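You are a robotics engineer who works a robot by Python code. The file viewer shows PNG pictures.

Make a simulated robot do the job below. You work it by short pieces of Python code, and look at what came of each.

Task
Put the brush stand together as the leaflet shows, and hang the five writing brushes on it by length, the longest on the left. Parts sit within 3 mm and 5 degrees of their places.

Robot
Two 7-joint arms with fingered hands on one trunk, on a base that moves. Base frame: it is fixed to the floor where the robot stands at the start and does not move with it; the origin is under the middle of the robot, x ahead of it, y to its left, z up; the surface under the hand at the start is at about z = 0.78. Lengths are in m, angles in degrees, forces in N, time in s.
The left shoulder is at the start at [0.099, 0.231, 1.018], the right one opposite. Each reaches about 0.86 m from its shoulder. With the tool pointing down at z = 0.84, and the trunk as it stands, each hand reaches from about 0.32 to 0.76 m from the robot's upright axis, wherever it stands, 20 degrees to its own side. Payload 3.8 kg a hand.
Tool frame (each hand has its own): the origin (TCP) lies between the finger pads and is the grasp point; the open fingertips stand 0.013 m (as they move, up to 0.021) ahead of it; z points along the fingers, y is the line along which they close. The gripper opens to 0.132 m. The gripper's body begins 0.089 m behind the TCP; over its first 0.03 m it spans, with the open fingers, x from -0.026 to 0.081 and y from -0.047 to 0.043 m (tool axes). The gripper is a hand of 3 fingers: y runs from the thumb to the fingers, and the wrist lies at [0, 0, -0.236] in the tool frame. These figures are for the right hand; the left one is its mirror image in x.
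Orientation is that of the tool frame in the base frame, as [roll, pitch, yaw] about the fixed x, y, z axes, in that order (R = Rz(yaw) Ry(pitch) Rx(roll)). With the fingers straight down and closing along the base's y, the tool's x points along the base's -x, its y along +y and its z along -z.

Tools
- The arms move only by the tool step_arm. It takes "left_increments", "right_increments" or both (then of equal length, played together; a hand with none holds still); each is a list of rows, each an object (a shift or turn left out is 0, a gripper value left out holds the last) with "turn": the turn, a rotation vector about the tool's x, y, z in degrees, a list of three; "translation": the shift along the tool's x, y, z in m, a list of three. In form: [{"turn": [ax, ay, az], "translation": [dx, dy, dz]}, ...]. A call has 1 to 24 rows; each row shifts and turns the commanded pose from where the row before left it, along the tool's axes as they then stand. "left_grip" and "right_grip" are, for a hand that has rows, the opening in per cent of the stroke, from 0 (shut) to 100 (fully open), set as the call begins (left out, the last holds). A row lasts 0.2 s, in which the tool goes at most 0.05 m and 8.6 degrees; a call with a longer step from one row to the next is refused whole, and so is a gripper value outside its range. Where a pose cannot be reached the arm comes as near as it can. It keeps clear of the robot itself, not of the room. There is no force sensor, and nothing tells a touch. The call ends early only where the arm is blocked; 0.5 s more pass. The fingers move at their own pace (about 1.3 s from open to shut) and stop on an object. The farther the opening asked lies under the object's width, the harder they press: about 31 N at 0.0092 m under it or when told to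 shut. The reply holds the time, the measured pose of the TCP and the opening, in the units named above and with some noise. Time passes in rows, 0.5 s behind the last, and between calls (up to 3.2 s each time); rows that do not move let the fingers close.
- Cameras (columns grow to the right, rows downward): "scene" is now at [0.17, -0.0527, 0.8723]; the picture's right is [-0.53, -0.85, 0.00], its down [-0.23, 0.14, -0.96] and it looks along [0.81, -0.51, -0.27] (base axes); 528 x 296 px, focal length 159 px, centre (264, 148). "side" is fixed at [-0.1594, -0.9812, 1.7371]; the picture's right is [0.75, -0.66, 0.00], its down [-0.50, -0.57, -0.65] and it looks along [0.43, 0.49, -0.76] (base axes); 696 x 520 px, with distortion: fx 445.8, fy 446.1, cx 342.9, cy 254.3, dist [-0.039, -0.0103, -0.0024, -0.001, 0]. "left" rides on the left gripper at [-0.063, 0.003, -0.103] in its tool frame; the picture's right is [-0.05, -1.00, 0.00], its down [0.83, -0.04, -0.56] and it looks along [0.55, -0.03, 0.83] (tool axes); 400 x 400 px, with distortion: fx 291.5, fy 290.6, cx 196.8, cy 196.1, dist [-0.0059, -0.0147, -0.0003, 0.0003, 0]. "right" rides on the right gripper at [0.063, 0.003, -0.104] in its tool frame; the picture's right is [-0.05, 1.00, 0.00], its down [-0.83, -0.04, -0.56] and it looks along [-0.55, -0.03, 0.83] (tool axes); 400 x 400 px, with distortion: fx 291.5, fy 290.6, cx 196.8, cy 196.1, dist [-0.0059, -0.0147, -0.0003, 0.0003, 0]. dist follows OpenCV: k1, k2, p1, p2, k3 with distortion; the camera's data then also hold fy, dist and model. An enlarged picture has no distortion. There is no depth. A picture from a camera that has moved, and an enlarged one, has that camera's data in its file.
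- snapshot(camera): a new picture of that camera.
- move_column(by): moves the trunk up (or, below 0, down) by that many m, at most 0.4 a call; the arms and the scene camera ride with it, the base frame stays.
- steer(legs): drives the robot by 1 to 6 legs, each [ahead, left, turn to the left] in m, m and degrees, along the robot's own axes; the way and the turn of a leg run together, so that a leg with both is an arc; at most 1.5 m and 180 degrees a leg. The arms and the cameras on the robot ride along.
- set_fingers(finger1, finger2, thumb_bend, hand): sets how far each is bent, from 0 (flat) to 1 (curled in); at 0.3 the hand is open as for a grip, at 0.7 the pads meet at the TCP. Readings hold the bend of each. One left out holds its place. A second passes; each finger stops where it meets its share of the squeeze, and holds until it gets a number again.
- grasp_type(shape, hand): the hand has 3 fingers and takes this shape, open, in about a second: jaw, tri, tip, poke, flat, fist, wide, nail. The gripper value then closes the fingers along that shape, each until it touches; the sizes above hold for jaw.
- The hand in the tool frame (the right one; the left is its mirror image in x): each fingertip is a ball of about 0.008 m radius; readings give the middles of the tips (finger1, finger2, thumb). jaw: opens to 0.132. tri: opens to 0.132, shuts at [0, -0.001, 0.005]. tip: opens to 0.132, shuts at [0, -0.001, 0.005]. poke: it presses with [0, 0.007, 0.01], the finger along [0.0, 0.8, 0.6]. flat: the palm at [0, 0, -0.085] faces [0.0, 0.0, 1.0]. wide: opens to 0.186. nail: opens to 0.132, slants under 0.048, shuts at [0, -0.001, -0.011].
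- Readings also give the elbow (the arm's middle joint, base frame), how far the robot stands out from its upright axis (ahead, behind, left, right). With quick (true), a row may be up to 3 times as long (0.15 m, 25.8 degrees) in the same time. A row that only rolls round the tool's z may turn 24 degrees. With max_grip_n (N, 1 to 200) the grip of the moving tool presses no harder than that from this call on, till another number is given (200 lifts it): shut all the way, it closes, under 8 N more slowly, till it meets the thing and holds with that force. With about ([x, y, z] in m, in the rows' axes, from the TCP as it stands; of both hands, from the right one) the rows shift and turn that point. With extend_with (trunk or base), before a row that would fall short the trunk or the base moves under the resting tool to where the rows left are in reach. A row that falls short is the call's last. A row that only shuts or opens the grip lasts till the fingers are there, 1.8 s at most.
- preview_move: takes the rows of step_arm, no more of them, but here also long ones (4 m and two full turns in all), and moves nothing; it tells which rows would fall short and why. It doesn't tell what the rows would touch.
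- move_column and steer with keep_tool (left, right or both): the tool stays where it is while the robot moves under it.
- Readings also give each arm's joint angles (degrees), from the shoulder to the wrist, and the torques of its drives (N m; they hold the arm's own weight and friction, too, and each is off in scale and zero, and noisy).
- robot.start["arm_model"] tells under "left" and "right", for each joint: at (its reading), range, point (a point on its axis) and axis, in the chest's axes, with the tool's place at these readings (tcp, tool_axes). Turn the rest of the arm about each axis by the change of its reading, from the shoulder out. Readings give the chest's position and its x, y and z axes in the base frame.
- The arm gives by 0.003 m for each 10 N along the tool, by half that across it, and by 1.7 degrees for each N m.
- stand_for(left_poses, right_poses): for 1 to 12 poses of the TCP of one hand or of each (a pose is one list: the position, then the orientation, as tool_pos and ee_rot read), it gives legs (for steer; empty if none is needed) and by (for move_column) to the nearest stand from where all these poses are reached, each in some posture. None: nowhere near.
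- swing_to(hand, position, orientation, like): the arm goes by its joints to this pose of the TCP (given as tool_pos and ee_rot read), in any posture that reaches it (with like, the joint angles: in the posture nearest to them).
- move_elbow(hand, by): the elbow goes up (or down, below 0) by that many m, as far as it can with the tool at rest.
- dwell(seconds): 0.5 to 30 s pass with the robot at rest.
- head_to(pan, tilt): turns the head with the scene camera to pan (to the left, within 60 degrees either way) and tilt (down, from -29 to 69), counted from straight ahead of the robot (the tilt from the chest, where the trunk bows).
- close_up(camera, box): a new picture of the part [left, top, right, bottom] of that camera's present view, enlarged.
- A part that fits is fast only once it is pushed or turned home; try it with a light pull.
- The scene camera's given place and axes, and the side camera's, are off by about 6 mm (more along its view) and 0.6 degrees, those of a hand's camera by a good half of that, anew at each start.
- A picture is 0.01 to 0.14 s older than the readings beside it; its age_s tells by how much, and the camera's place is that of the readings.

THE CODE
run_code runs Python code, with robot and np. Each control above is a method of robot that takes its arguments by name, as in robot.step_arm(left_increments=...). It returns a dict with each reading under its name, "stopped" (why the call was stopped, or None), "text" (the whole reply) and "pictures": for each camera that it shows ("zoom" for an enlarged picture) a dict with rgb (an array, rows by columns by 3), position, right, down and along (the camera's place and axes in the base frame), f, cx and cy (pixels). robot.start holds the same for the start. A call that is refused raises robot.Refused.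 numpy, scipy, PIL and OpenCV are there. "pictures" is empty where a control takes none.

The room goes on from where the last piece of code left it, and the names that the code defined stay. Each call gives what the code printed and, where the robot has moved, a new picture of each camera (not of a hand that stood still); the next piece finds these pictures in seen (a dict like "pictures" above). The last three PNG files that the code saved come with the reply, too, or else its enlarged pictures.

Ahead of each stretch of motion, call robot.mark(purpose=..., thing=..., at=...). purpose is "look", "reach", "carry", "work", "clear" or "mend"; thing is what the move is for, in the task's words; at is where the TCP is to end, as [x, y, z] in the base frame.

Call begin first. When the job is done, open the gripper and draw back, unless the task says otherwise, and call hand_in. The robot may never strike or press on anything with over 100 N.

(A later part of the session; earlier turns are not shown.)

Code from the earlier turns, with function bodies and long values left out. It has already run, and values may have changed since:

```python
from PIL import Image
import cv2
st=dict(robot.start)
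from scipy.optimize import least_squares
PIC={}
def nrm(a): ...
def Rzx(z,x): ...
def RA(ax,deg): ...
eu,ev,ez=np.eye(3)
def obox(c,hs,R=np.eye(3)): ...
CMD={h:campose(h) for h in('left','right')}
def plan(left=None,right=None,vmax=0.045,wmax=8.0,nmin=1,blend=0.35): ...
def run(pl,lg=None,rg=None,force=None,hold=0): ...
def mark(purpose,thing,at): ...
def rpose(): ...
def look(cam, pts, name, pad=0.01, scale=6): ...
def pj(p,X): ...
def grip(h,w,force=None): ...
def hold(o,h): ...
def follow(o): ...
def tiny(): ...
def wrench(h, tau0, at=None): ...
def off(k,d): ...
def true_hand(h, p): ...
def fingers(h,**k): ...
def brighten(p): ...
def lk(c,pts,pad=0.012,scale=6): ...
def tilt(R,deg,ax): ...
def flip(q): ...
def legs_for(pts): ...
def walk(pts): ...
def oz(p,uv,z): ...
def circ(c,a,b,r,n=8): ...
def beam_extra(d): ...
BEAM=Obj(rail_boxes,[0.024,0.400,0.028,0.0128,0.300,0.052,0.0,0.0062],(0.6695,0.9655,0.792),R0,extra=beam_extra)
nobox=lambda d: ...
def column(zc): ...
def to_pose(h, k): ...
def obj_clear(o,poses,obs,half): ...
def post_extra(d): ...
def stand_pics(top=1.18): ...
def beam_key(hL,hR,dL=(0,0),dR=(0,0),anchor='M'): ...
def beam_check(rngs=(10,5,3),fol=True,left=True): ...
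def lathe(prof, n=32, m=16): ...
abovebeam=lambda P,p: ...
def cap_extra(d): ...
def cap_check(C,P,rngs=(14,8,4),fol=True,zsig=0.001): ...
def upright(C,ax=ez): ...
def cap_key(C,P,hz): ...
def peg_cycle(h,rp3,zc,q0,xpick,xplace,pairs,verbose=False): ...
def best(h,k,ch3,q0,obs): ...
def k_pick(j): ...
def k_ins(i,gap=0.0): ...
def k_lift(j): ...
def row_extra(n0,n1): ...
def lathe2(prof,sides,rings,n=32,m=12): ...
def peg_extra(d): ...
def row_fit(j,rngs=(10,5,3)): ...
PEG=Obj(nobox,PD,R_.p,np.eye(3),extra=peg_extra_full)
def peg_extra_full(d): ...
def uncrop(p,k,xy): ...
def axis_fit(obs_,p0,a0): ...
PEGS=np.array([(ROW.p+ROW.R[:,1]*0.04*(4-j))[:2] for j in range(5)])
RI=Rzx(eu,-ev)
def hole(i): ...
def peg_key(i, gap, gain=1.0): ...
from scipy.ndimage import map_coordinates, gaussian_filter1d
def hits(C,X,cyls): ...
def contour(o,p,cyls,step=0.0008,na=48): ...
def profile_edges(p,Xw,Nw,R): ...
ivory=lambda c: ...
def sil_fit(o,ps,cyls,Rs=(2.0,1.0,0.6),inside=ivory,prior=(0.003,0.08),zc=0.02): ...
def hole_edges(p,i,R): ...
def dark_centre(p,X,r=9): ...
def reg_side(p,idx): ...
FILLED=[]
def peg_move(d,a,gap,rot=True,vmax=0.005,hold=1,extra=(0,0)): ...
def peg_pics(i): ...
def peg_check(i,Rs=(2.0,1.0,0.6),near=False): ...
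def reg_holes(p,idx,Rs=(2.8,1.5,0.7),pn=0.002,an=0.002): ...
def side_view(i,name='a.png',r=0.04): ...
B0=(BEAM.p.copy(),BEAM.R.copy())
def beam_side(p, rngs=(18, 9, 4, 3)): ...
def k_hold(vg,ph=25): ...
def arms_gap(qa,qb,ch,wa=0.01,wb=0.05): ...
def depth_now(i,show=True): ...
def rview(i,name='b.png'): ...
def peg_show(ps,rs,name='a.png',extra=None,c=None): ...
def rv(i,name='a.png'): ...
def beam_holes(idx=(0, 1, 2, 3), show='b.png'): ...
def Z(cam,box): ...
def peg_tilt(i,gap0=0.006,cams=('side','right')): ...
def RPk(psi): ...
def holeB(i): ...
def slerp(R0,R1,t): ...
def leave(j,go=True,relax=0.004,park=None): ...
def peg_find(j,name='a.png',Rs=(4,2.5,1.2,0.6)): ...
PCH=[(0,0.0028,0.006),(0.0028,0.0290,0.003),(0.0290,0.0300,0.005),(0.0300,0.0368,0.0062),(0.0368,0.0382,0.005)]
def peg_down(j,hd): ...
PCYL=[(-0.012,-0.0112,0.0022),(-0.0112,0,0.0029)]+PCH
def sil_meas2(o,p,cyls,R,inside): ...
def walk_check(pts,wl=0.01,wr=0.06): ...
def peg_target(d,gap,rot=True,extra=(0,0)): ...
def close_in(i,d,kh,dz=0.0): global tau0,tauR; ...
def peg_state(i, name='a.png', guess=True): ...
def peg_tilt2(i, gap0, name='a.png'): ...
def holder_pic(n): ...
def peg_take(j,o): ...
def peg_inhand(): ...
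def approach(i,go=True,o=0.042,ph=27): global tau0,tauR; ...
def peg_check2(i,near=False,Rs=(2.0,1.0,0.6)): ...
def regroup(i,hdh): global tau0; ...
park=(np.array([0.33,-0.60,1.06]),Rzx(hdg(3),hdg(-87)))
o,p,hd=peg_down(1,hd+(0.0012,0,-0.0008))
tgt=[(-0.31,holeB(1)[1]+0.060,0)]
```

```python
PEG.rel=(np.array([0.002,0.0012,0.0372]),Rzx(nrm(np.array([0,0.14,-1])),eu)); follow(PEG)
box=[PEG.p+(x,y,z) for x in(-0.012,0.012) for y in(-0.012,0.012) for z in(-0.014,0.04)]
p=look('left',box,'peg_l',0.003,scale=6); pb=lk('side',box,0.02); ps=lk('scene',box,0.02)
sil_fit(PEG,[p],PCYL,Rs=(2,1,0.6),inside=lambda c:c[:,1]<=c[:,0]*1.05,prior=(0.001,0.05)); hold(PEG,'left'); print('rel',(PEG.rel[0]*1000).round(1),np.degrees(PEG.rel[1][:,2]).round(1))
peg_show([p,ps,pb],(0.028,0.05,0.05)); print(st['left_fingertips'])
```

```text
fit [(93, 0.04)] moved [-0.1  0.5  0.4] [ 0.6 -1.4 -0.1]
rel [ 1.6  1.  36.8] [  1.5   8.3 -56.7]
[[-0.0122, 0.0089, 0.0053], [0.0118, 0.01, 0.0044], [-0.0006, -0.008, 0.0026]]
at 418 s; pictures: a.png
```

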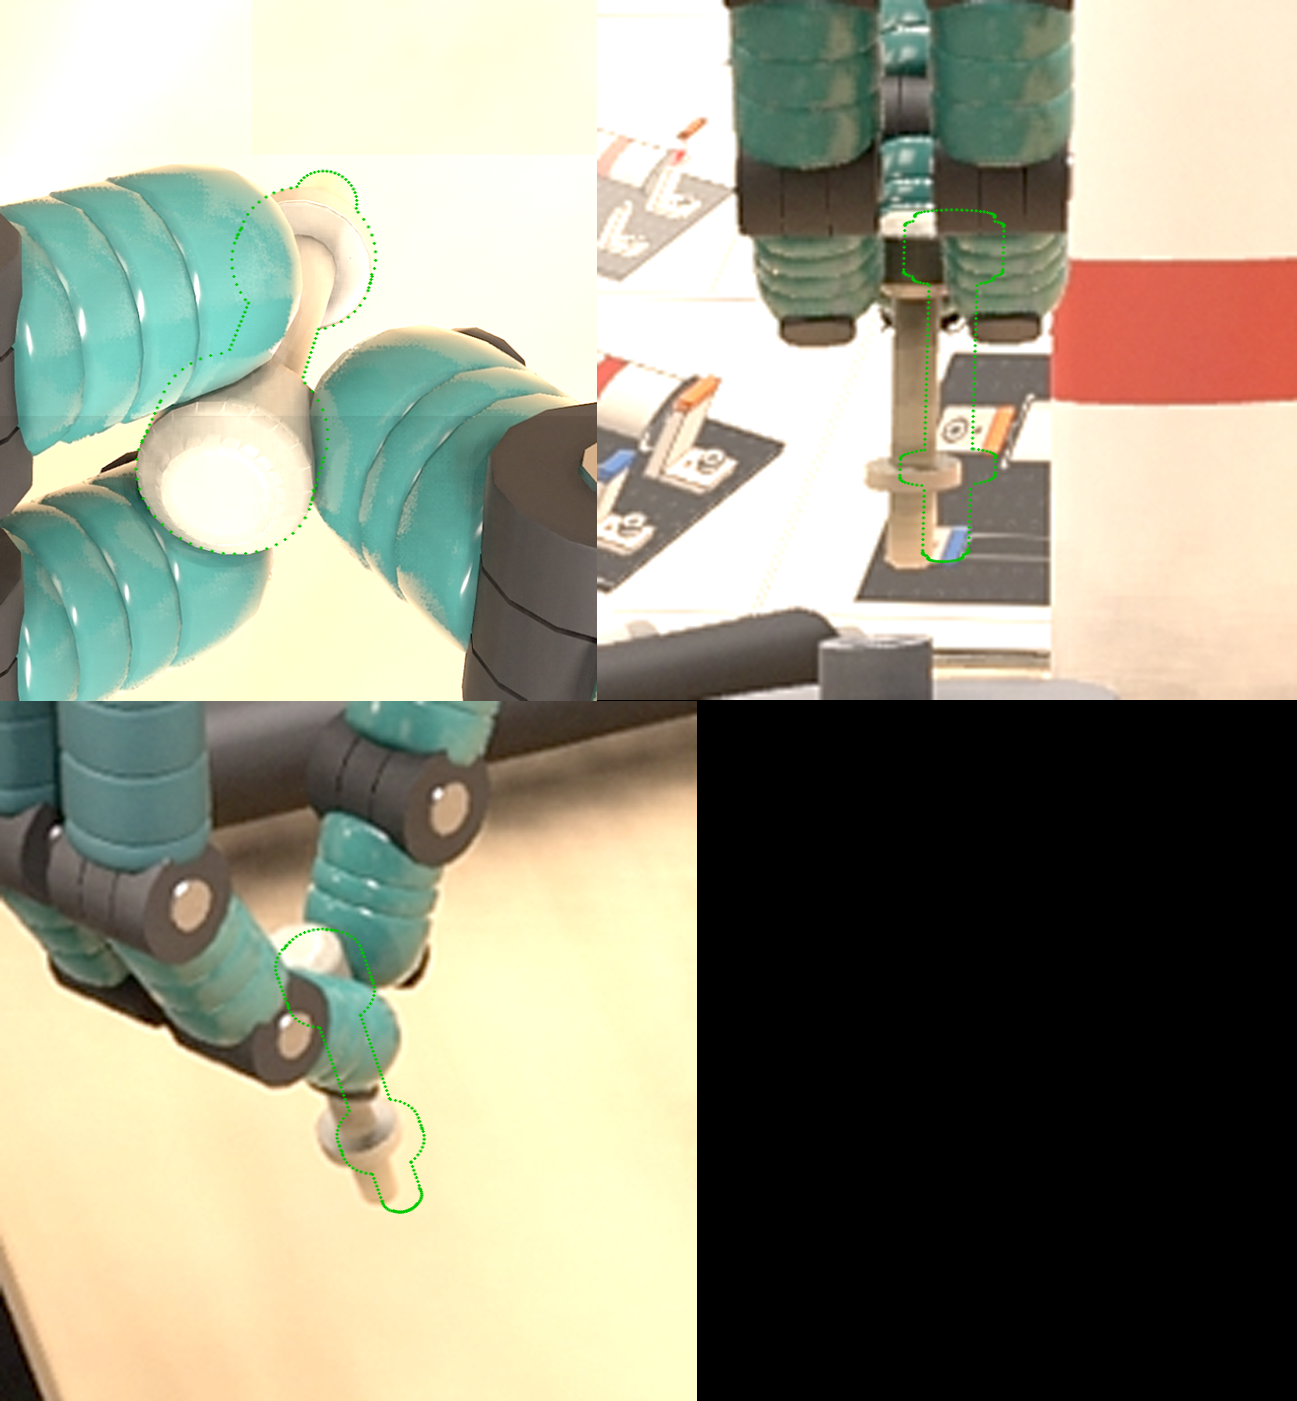

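```python
PEG.rel=(np.array([0.0018,0.001,0.0372]),Rzx(nrm(np.array([0.012,0.146,-1])),eu))
for i_ in FILLED: pass
def pegs_box(): return obox((0.339,(holeB(min(FILLED))[1]+holeB(4)[1])/2,1.104),(0.019,(holeB(min(FILLED))[1]-holeB(4)[1])/2+0.0062,0.0062))
def cam_corner(k): return k[0]+k[1]@np.array([0.081,0,-0.089])
for ph,o_ in((15,0.048),(15,0.052),(18,0.046)):
    print(ph,o_); kh=approach(1,go=False,o=o_,ph=ph); print('camera corner',cam_corner(kh))
```

```text
15 0.048
 left 14 rows q [143  38 -80 107  32 -98 -85] elb [0.08 0.05 1.15] min clear 92 caps @13 end 92 margin 12 jump 10 err 0.1
 right 8 rows q [  97   69  -39  128   19  -68 -111] elb [ 0.02 -0.65  1.  ] min clear 71 caps @7 end 71 margin 8 jump 9 err 0.1
peg clearance (np.float64(0.009343573795051532), 'stand_beam', 13)
arms gap 0.012308754583782937 0.009252533204672099
camera corner [ 0.2999 -0.4026  1.103 ]
15 0.052
 left 14 rows q [143  38 -80 107  32 -98 -85] elb [0.08 0.05 1.15] min clear 92 caps @13 end 92 margin 12 jump 10 err 0.1
 right 8 rows q [  96   70  -38  128   19  -67 -111] elb [ 0.02 -0.65  1.  ] min clear 71 caps @7 end 71 margin 8 jump 9 err 0.1
peg clearance (np.float64(0.009343573795051532), 'stand_beam', 13)
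arms gap 0.016286299943967786 0.013171115969039408
camera corner [ 0.2999 -0.4066  1.103 ]
18 0.046
 left 14 rows q [143  38 -80 107  32 -98 -85] elb [0.08 0.05 1.15] min clear 92 caps @13 end 92 margin 12 jump 10 err 0.1
 right 8 rows q [  95   71  -38  127   21  -63 -112] elb [ 0.02 -0.66  1.  ] min clear 70 caps @7 end 70 margin 9 jump 9 err 0.1
peg clearance (np.float64(0.009343573795051532), 'stand_beam', 13)
arms gap 0.0167359154262831 0.015611099746948541
camera corner [ 0.3053 -0.4041  1.103 ]
at 418 s; pictures: none, as the robot has not moved
```

```python
def beam_edge(show=None,cal=False):
    global BE0
    p=lk('side',[(0.36,-0.09,1.16),(0.39,-0.52,1.16),(0.30,-0.11,1.08),(0.30,-0.50,1.08)],0.005); im=p['rgb'].astype(float)
    ys=np.r_[np.linspace(0.185,0.17,3),np.linspace(0.125,-0.125,26),np.linspace(-0.175,-0.19,3)]; X=np.array([B0[0]+B0[1]@np.array([0.012,y,0.015]) for y in ys])
    t=np.arange(-0.012,0.024,0.0001); out=[]
    for x in X:
        uv=pj(p,x+t[:,None]*eu); c=np.stack([map_coordinates(im[...,k],[uv[:,1],uv[:,0]],order=1) for k in range(3)],-1)
        wood=(c[:,0]>1.55*c[:,1])&(c[:,0]<140); g=gaussian_filter1d(c[:,1],3,order=1); sc=g*np.r_[np.zeros(12),wood[:-12]]; j=sc.argmax(); out.append(t[j] if sc[j]>1.0 else np.nan)
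    out=np.array(out)
    if cal: BE0=out; print('cal',(out*1000).round(1)); return
    dd=out-BE0; ok=np.isfinite(dd); r=least_squares(lambda x:(x[0]+x[1]*ys[ok]-dd[ok])*1000,[np.median(dd[ok]),0],loss='cauchy',f_scale=0.3,x_scale=0.001).x
    a,b=r[0]/1.13,-np.degrees(r[1]); Rl=RA(ev,np.degrees(a/0.324)); piv=np.array([0.419 if a>0 else 0.298,-0.304,0.78]); BEAM.p=piv+Rl@(B0[0]-piv); BEAM.R=RA(ez,b)@Rl@B0[1]
    print('beam back %.1f yaw %.1f (%d points)'%(a*1000,b,ok.sum()))
    if show: Image.fromarray(BEAM.show(brighten(p),col=(0,255,255))).save(show)
beam_edge(cal=True)
kh=approach(1,o=0.054,ph=18)
pr=robot.snapshot(camera='right')['pictures']['right']; Image.fromarray(cv2.resize(brighten(pr)['rgb'],(700,700))).save('c.png'); beam_edge('b.png'); tiny()
```

```text
cal [nan nan nan 1.9 1.9 1.8 2.  1.9 2.1 1.6 1.6 1.5 1.5 1.3 1.4 1.2 1.3 1.2 1.2 1.1 1.1 1.1 1.  0.9 0.8 0.7 0.7 0.6 nan 0.3 0.3 0.2]
 left 14 rows q [143  38 -80 107  32 -98 -85] elb [0.08 0.05 1.15] min clear 92 caps @13 end 92 margin 12 jump 10 err 0.1
 right 8 rows q [  95   73  -37  127   21  -61 -111] elb [ 0.01 -0.66  1.  ] min clear 70 caps @7 end 70 margin 9 jump 8 err 0.1
peg clearance (np.float64(0.009343573795051532), 'stand_beam', 13)
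arms gap 0.024696233208225813 0.023433712990000112
left at [ 0.2959 -0.2495  1.1089] err [-1.1  0.7 -1.1] [-0.01  0.16 -0.05] w 0.0058 q [142  38 -79 107  31 -98 -85] elb [0.081 0.052 1.153]
right at [ 0.3667 -0.3063  1.1007] err [ 1.8  1.2 -2.3] [-0.09 -0.04 -0.25] w 0.0598 q [  98   67  -42  117   19  -57 -113] elb [ 0.027 -0.639  0.998]
beam back 0.0 yaw -0.0 (25 points)
at 422 s; pictures: scene, right, left, side, c.png, b.png, z.png
```

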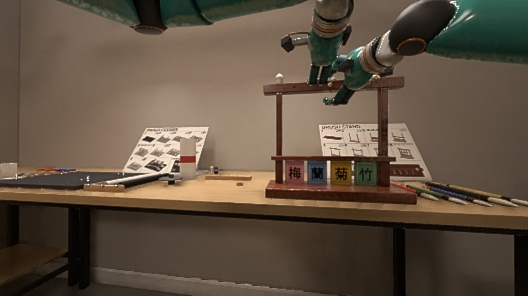

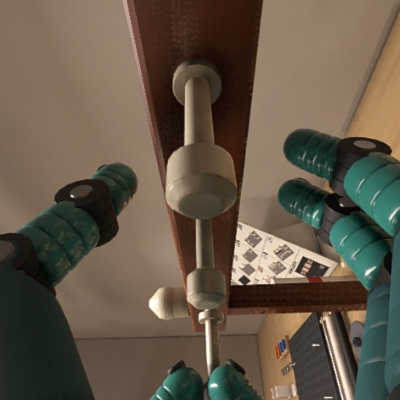

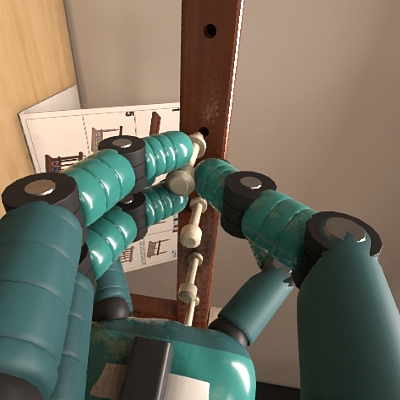

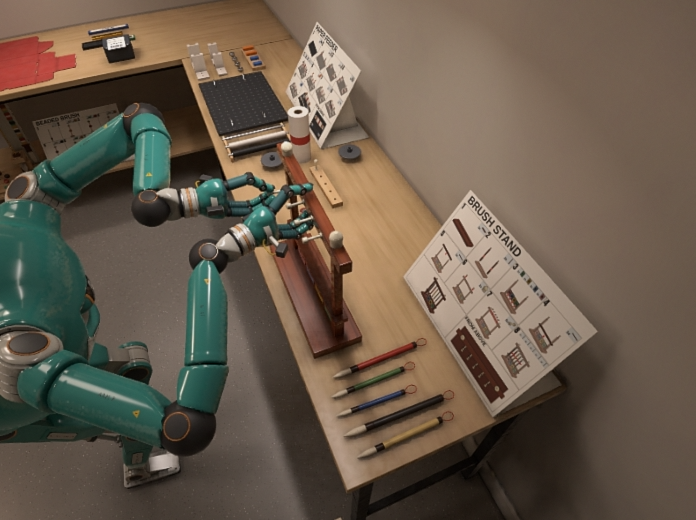

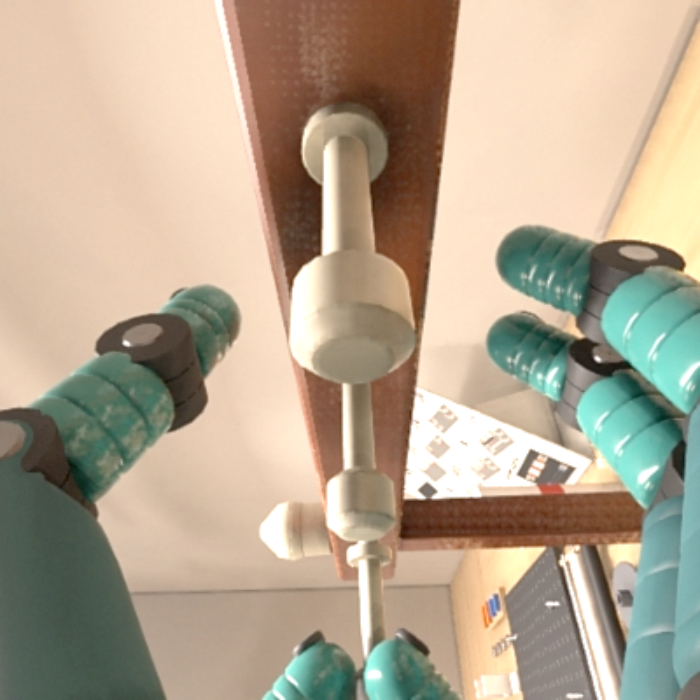

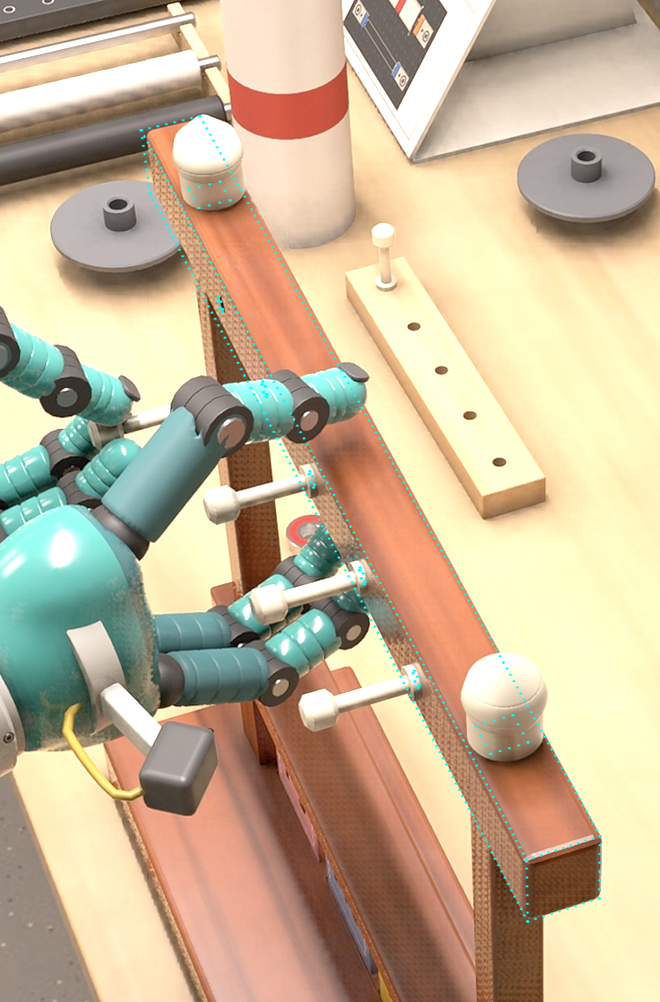

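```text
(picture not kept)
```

```python
mark('work','top beam',CMD['right'][0]); grip('right',0.0,force=200); tau0=np.array(st['left_joint torques']); tauR=np.array(st['right_joint torques'])
beam_edge(); d,a=peg_check2(1,Rs=(3,2,1,0.6)); tiny()
```

```text
right at [ 0.3655 -0.3085  1.1013] err [ 0.6 -1.  -1.7] [-0.14 -0.11 -0.22] w 0.0273 q [  98   67  -42  118   19  -57 -113] elb [ 0.033 -0.635  1.001]
   tips [[0.0123, 0.0169, 0.0049], [-0.012, 0.0184, 0.0055], [-0.0009, -0.0261, 0.0036]]
beam back 0.2 yaw -0.0 (27 points)
  hand cam [31, 28] dr 0.01 [-0.   1.5 -0.8] [ 0.02  0.09 -0.18]
  fit [(75, 0.05), (78, 0.11)] moved [ 0.4 -0.1  0.3] [ 0.  -0.6 -0.5]
tip - hole [-12.8   2.2  -1.6] axis (v,z) deg [0.6 0.4] rel [ 1.9  0.7 37.6]
at 425 s; pictures: scene, right, side, a.png, z.png
```

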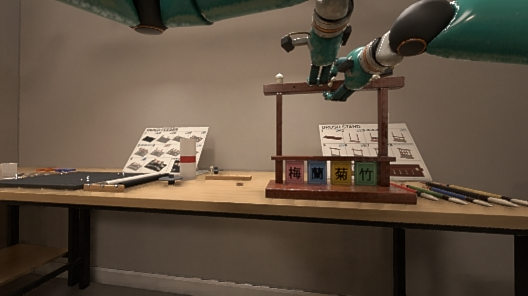

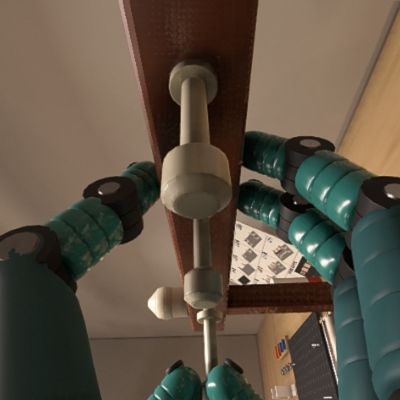

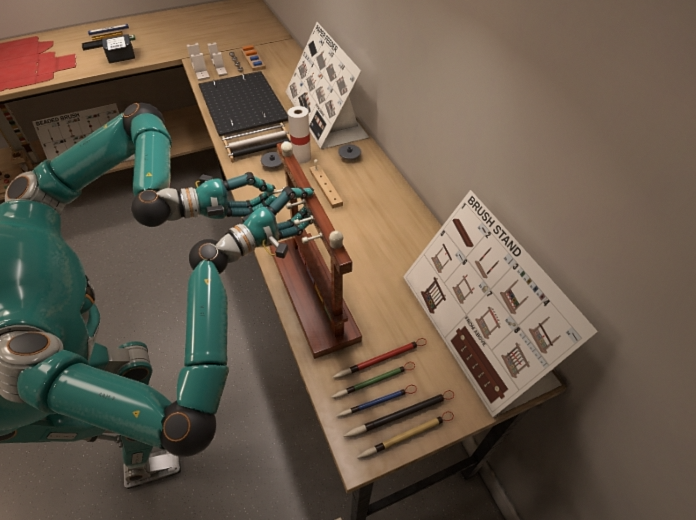

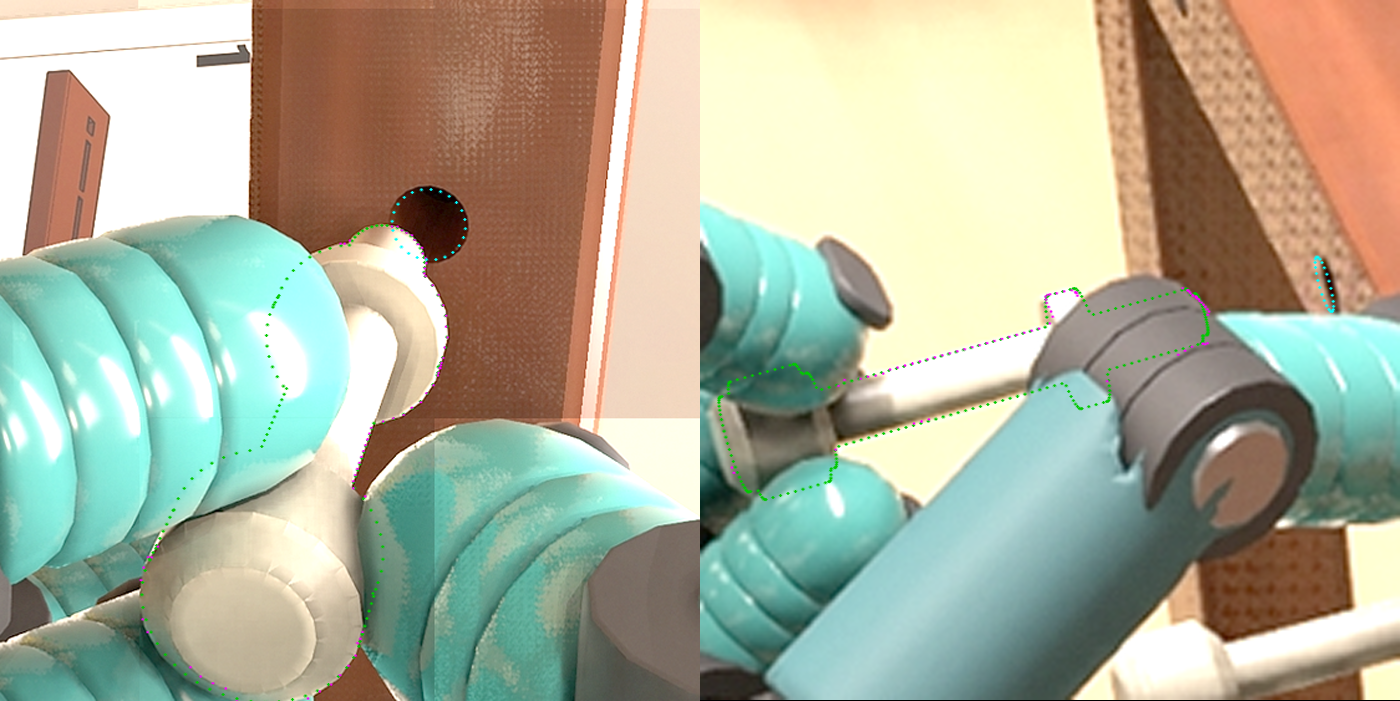

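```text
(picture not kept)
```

```python
k=peg_target(d,0.0028); mark('carry','peg',k[0])
run(plan(left=[off(k,(-0.005,0,0)),k],vmax=0.005,wmax=1.5),hold=1); d,a=peg_check2(1,near=True); tiny()
```

```text
left at [ 0.3079 -0.2504  1.1122] err [0.8 1.5 0.2] [-0.11 -0.08  0.05] w 0.0058 q [141  38 -80 105  31 -96 -86] elb [0.085 0.054 1.15 ]
  hand cam [36] dr -0.62 [-0.3  1.2 -2.9] [ 0.01  0.07 -0.19]
  fit [(74, 0.1), (79, 0.09)] moved [-1.7  1.3  0.3] [ 0.  -0.4 -0.1]
tip - hole [-2.9  1.8 -0.2] axis (v,z) deg [0.5 0.4] rel [ 0.7  0.6 35.9]
at 426 s; pictures: scene, left, side, a.png, z.png
```

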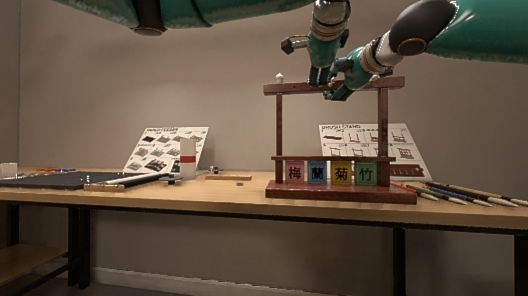

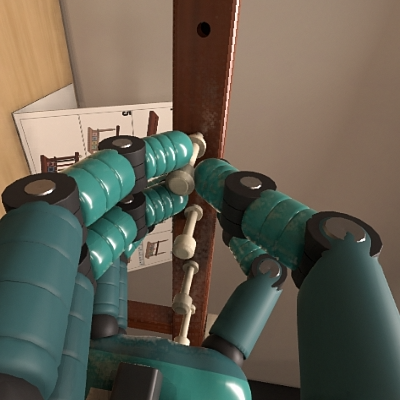

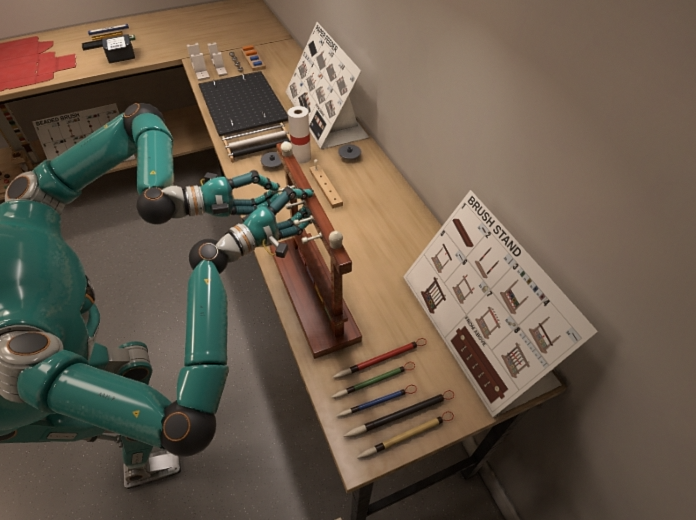

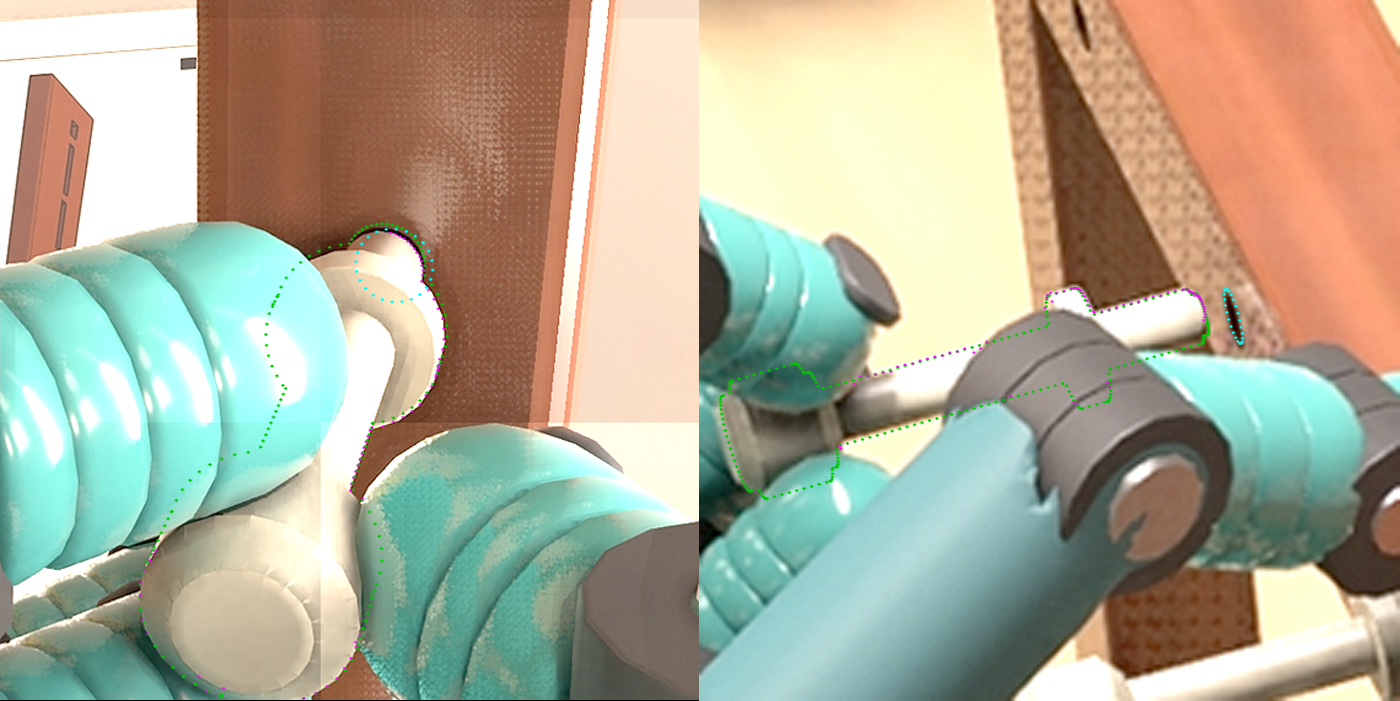

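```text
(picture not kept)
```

```python
c=CMD['left']; k1=off(c,(0.0015,-0.0012,0.0002)); k2=off(c,(0.0085,-0.0012,0.0002)); mark('work','peg',k2[0])
run(plan(left=[k1,k2],vmax=0.002,blend=0.2),hold=1); print(wrench('left',tau0),wrench('right',tauR),st['left_fingertips'])
PEG.rel=(np.array([0.0019,0.0007,0.0372]),PEG.rel[1])
def peg_state(i,name='a.png',guess=True,Rs=(2.5,1.5,0.8,0.6)):
    beam_edge()
    box=[hole(i)+(x,y,z) for x in(-.052,.004) for y in(-.012,.012) for z in(-0.014,0.014)]
    pa=lk('left',box+[hole(i)+(0,0.062,z) for z in(-0.018,0.018)],0.003); pb=lk('side',box,0.015)
    if i>0: reg_holes(pa,[i-1])
    if guess: tr=true_hand('left',pa); PEG.p=tr[0]+tr[1]@PEG.rel[0]; PEG.R=tr[1]@PEG.rel[1]
    g=(hole(i)-PEG.p)@BEAM.R[:,0]; cy=[(-min(max(g-0.001,0.0005),0.011),0,0.0029)]+PCH
    sil_fit(PEG,[pa,pb],cy,Rs=Rs); peg_show([pa,pb],(0.026,0.036),name)
    tr=true_hand('left',pa); hd=PEG.p+PEG.R[:,2]*0.0382
    print('collar-hole',((PEG.p-hole(i))@BEAM.R*1000).round(1),'tilt (v,z)',np.degrees(PEG.R[:,2]@BEAM.R)[1:].round(1),'head end in hand',((hd-tr[0])@tr[1]*1000).round(1))
    return (hd-tr[0])@tr[1]
hdh=peg_state(1); tiny()
```

```text
left at [ 0.3153 -0.2527  1.1118] err [-0.3  0.4 -0.4] [-0.02 -0.14 -0.12] w 0.0057 q [141  38 -80 103  31 -94 -86] elb [0.085 0.053 1.149]
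(array([-2.1, -0.6, -0.3]), array([ 0.  , -0.09,  0.26])) (array([ 1.3, -0.6,  1.4]), array([-0.04,  0.04,  0.2 ])) [[-0.0122, 0.0089, 0.0053], [0.0118, 0.01, 0.0044], [-0.0006, -0.008, 0.0026]]
beam back 0.1 yaw -1.1 (27 points)
  hand cam [36] dr -0.63 [-0.3  2.4 -2.5] [ 0.02  0.08 -0.19]
  fit [(72, 0.08), (55, 0.18)] moved [ 1.1  0.6 -0.2] [ 0.1 -2.6 -0.3]
collar-hole [-6.  -0.4 -0.8] tilt (v,z) [-4.  -0.7] head end in hand [4.1 6.9 0.7]
at 427 s; pictures: scene, left, side, a.png, z.png
```

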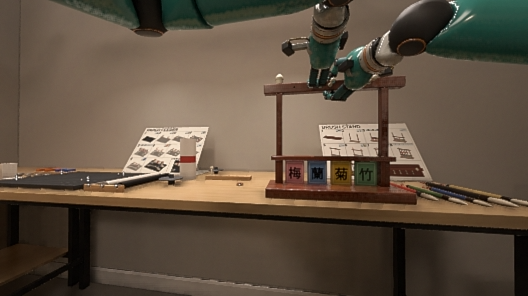

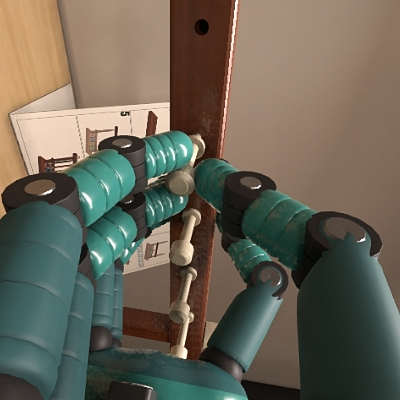

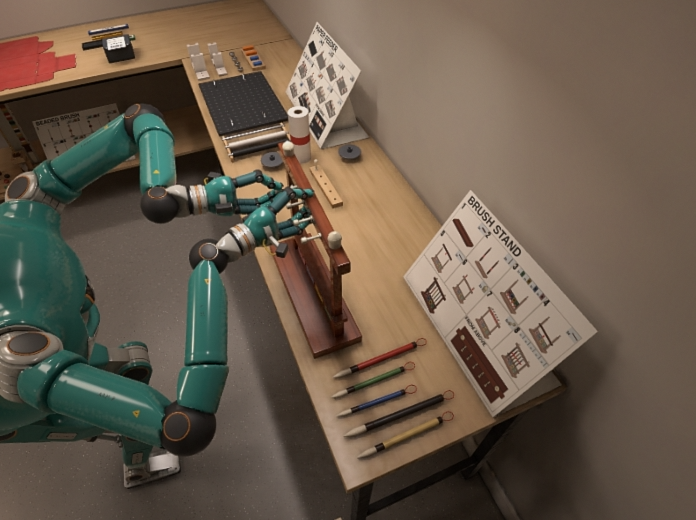

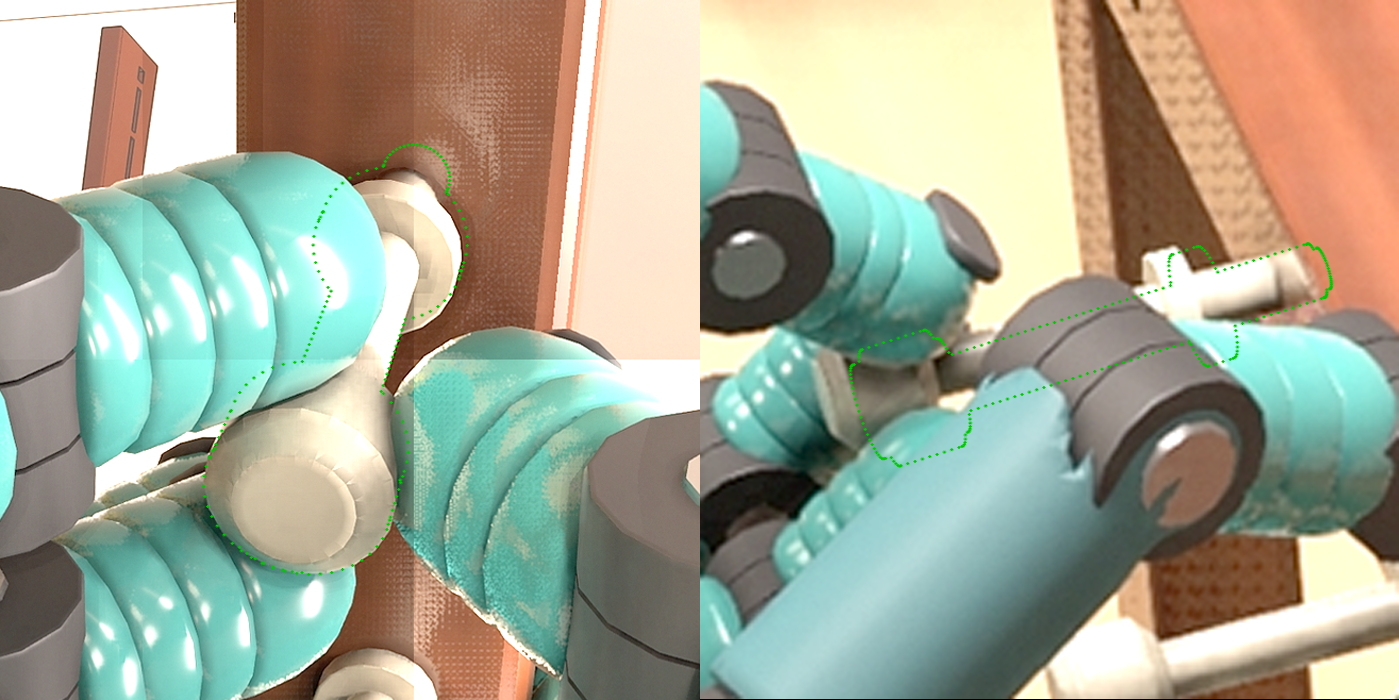

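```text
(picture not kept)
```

```python
k=off(CMD['left'],(0.0035,0.001,0.0005)); mark('work','peg',k[0])
run(plan(left=k,vmax=0.002),hold=1); print(wrench('left',tau0),wrench('right',tauR),st['left_fingertips'])
beam_edge(); PEG.p=hole(1)-BEAM.R[:,0]*0.0078; PEG.R=Rzx(-BEAM.R[:,0],ev); hdh=peg_state(1,guess=False); tiny()
```

```text
left at [ 0.3197 -0.2501  1.1126] err [ 0.6  2.1 -0.1] [-0.1  -0.24 -0.01] w 0.0073 q [141  38 -80 103  30 -93 -87] elb [0.086 0.055 1.148]
(array([ 2.1, -0.5, -0.4]), array([ 0.01, -0.04,  0.15])) (array([-0.2,  0.6,  1.2]), array([-0.02,  0.01, -0.16])) [[-0.012, 0.0101, 0.0053], [0.0118, 0.01, 0.0044], [0.0003, -0.0088, 0.0035]]
beam back -0.6 yaw -0.2 (27 points)
beam back -0.6 yaw -0.2 (27 points)
  hand cam [33] dr -0.62 [-0.4  1.4 -2.7] [ 0.01  0.07 -0.2 ]
  fit [(73, 0.06), (44, 0.19)] moved [ 0.6 -0.3 -0.3] [0.1 2.3 3.1]
collar-hole [-7.2 -0.3 -0.3] tilt (v,z) [2.3 3.1] head end in hand [ 2.4  5.6 -6.6]
at 428 s; pictures: scene, left, side, a.png, z.png
```

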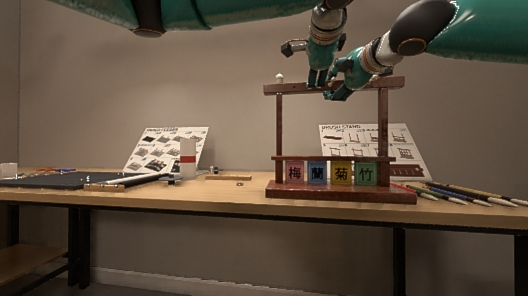

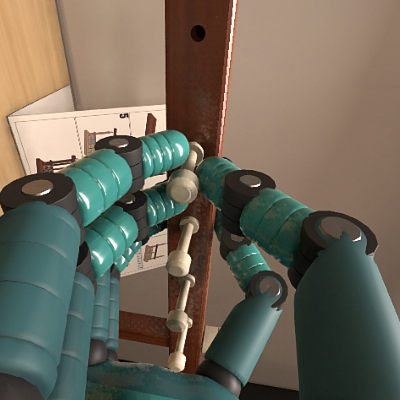

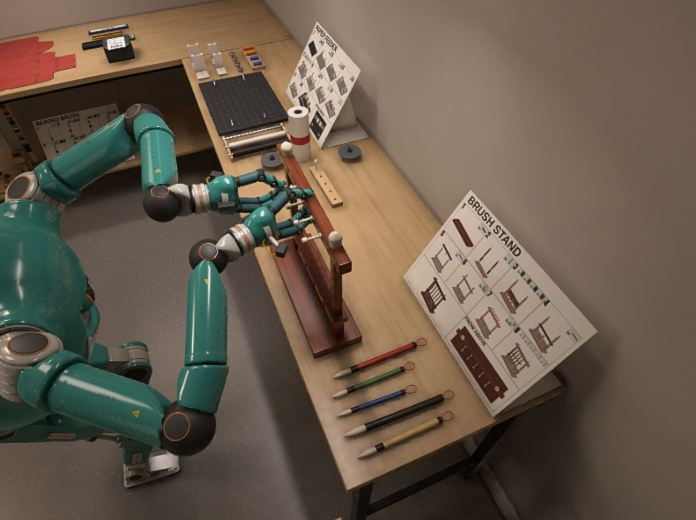

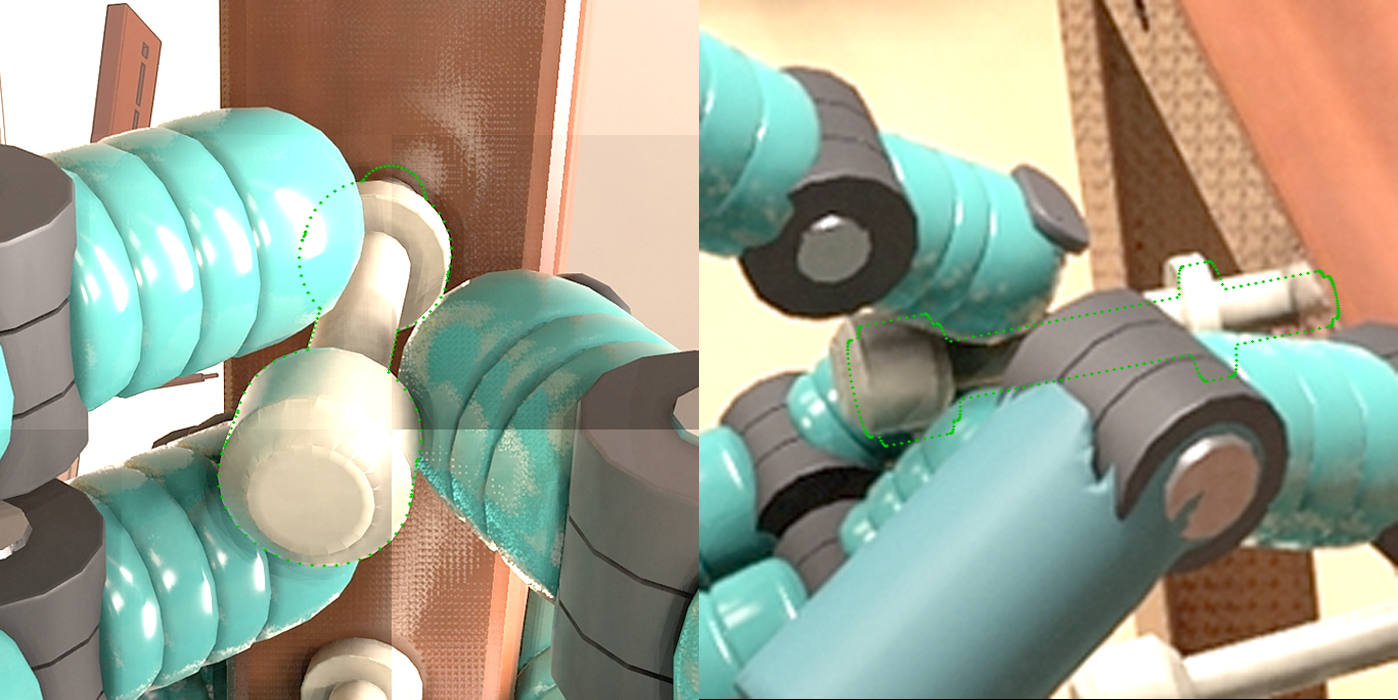

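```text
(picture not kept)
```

```python
def regroup(i):
    global tau0
    tr=true_hand('left',PIC['cur_left']); hd=PEG.p+PEG.R[:,2]*0.0385; Rn=RA(ev,2)@RI; c=CMD['left']; z0=((hd-tr[0])@tr[1])[2]
    tgt=hd-Rn@np.array([0.002,-0.0036,0.0225]); k3=(c[0]+tgt-tr[0],Rn@tr[1].T@c[1]); k2=off(c,(z0-0.019,0,-0.001)); mark('reach','peg',k3[0])
    grip('left',0.016,force=30); run(plan(left=[k2,k3],vmax=0.012,wmax=3,blend=0.2))
    fingers('left',finger1=0.735,finger2=0.735,thumb_bend=0.735); tau0=np.array(st['left_joint torques']); return peg_state(i,guess=False)
PEG.p=PEG.p+(-0.0012,0.0005,0); hdh=regroup(1); rv(1,'b.png'); tiny()
```

```text
left at [ 0.3195 -0.2501  1.1126] err [ 0.4  2.1 -0.1] [-0.11 -0.25 -0.02] w 0.0155 q [141  38 -80 103  30 -93 -87] elb [0.083 0.052 1.15 ]
   tips [[-0.0121, 0.0162, 0.0053], [0.0124, 0.0154, 0.0052], [-0.0004, -0.0176, 0.0045]]
left at [ 0.2873 -0.2517  1.1053] err [-0.3  0.3 -0.1] [-0.01  0.24 -0.07] w 0.0156 q [ 141   37  -82  110   24 -101  -82] elb [0.086 0.048 1.142]
tips [[-0.0127, 0.0031, 0.0017], [0.0116, 0.0038, 0.0021], [-0.0001, -0.0057, 0.0017]] w 0.0002 [0.72, 0.72, 0.71]
beam back -0.5 yaw -0.1 (27 points)
  hand cam [36] dr -0.34 [-0.2  2.1 -2.4] [ 0.02  0.08 -0.2 ]
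  fit [(58, 0.05), (127, 0.07)] moved [ 0.2 -0.1  0.9] [-0.   0.2 -0.2]
collar-hole [-8.2  0.1  0.6] tilt (v,z) [2.6 2.9] head end in hand [ 1.  -4.1 23.5]
at 432 s; pictures: scene, left, side, a.png, b.png, z.png
```

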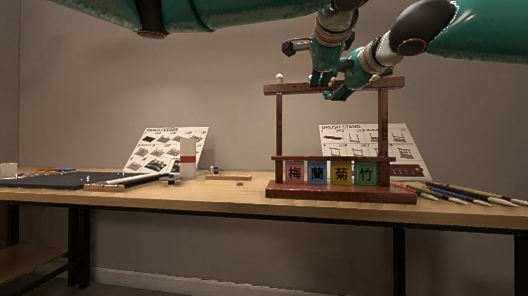

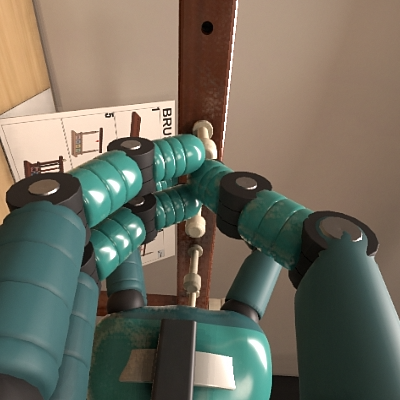

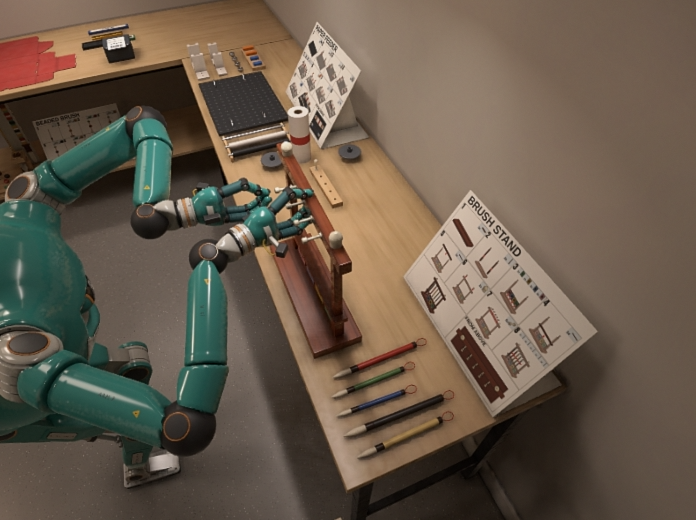

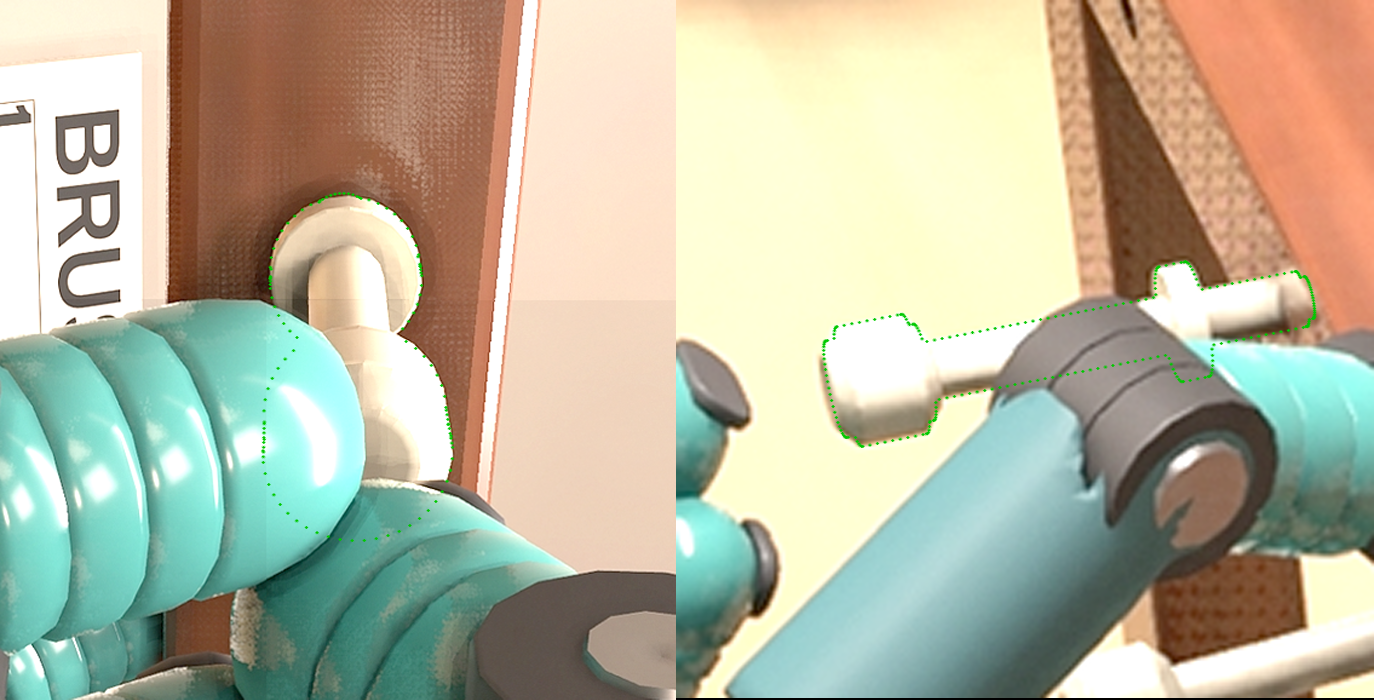

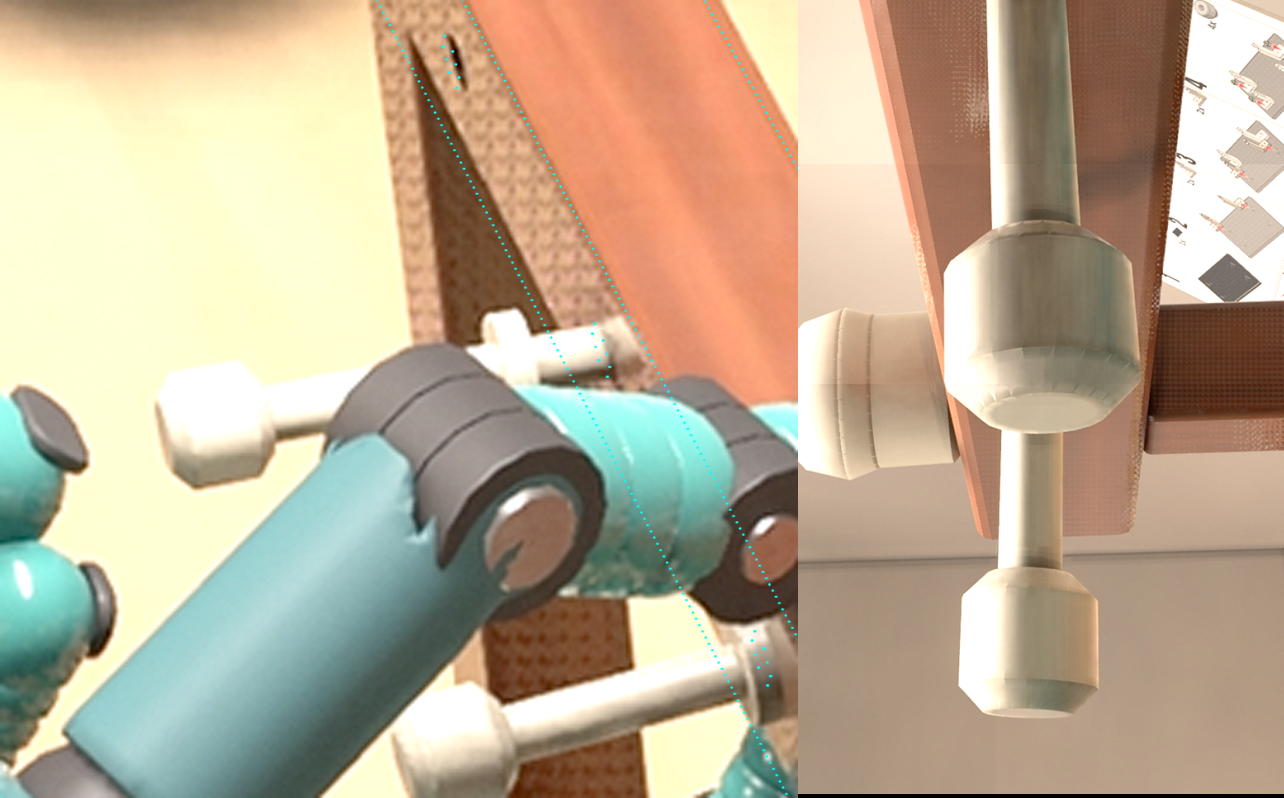

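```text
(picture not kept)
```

```python
c=CMD['left']; k3=off(c,(0.021,0.0,0.0)); mark('work','peg',k3[0])
run(plan(left=k3,vmax=0.004),hold=1); print(wrench('left',tau0),wrench('right',tauR),st['left_fingertips'])
beam_edge(); PEG.p=hole(1)-BEAM.R[:,0]*0.0055; PEG.R=Rzx(-BEAM.R[:,0],ev); hdh=peg_state(1,guess=False); rv(1,'b.png'); tiny()
```

```text
left at [ 0.3059 -0.2525  1.105 ] err [-2.7 -0.5 -0.4] [ 0.03  0.33 -0.2 ] w 0.0 q [140  37 -83 107  23 -98 -83] elb [0.086 0.047 1.144]
(array([-5.9,  0.4, -0.2]), array([-0.02, -0.12,  0.01])) (array([6. , 0.7, 2. ]), array([-0.04,  0.11, -0.06])) [[-0.0129, 0.0054, 0.0021], [0.0121, 0.0051, 0.0029], [0.0002, -0.0042, 0.0008]]
beam back 1.9 yaw -3.5 (28 points)
beam back 1.9 yaw -3.5 (28 points)
  hand cam [36] dr -0.16 [-0.1  2.9 -2. ] [ 0.03  0.08 -0.19]
  fit [(44, 0.05), (106, 0.15)] moved [ 0.6 -0.1 -0.2] [-0.1 -1.5 -0.7]
collar-hole [-4.9 -0.  -0.2] tilt (v,z) [-1.5 -0.7] head end in hand [ 0.6 -1.2 13.9]
at 434 s; pictures: scene, left, side, a.png, b.png, z.png
```

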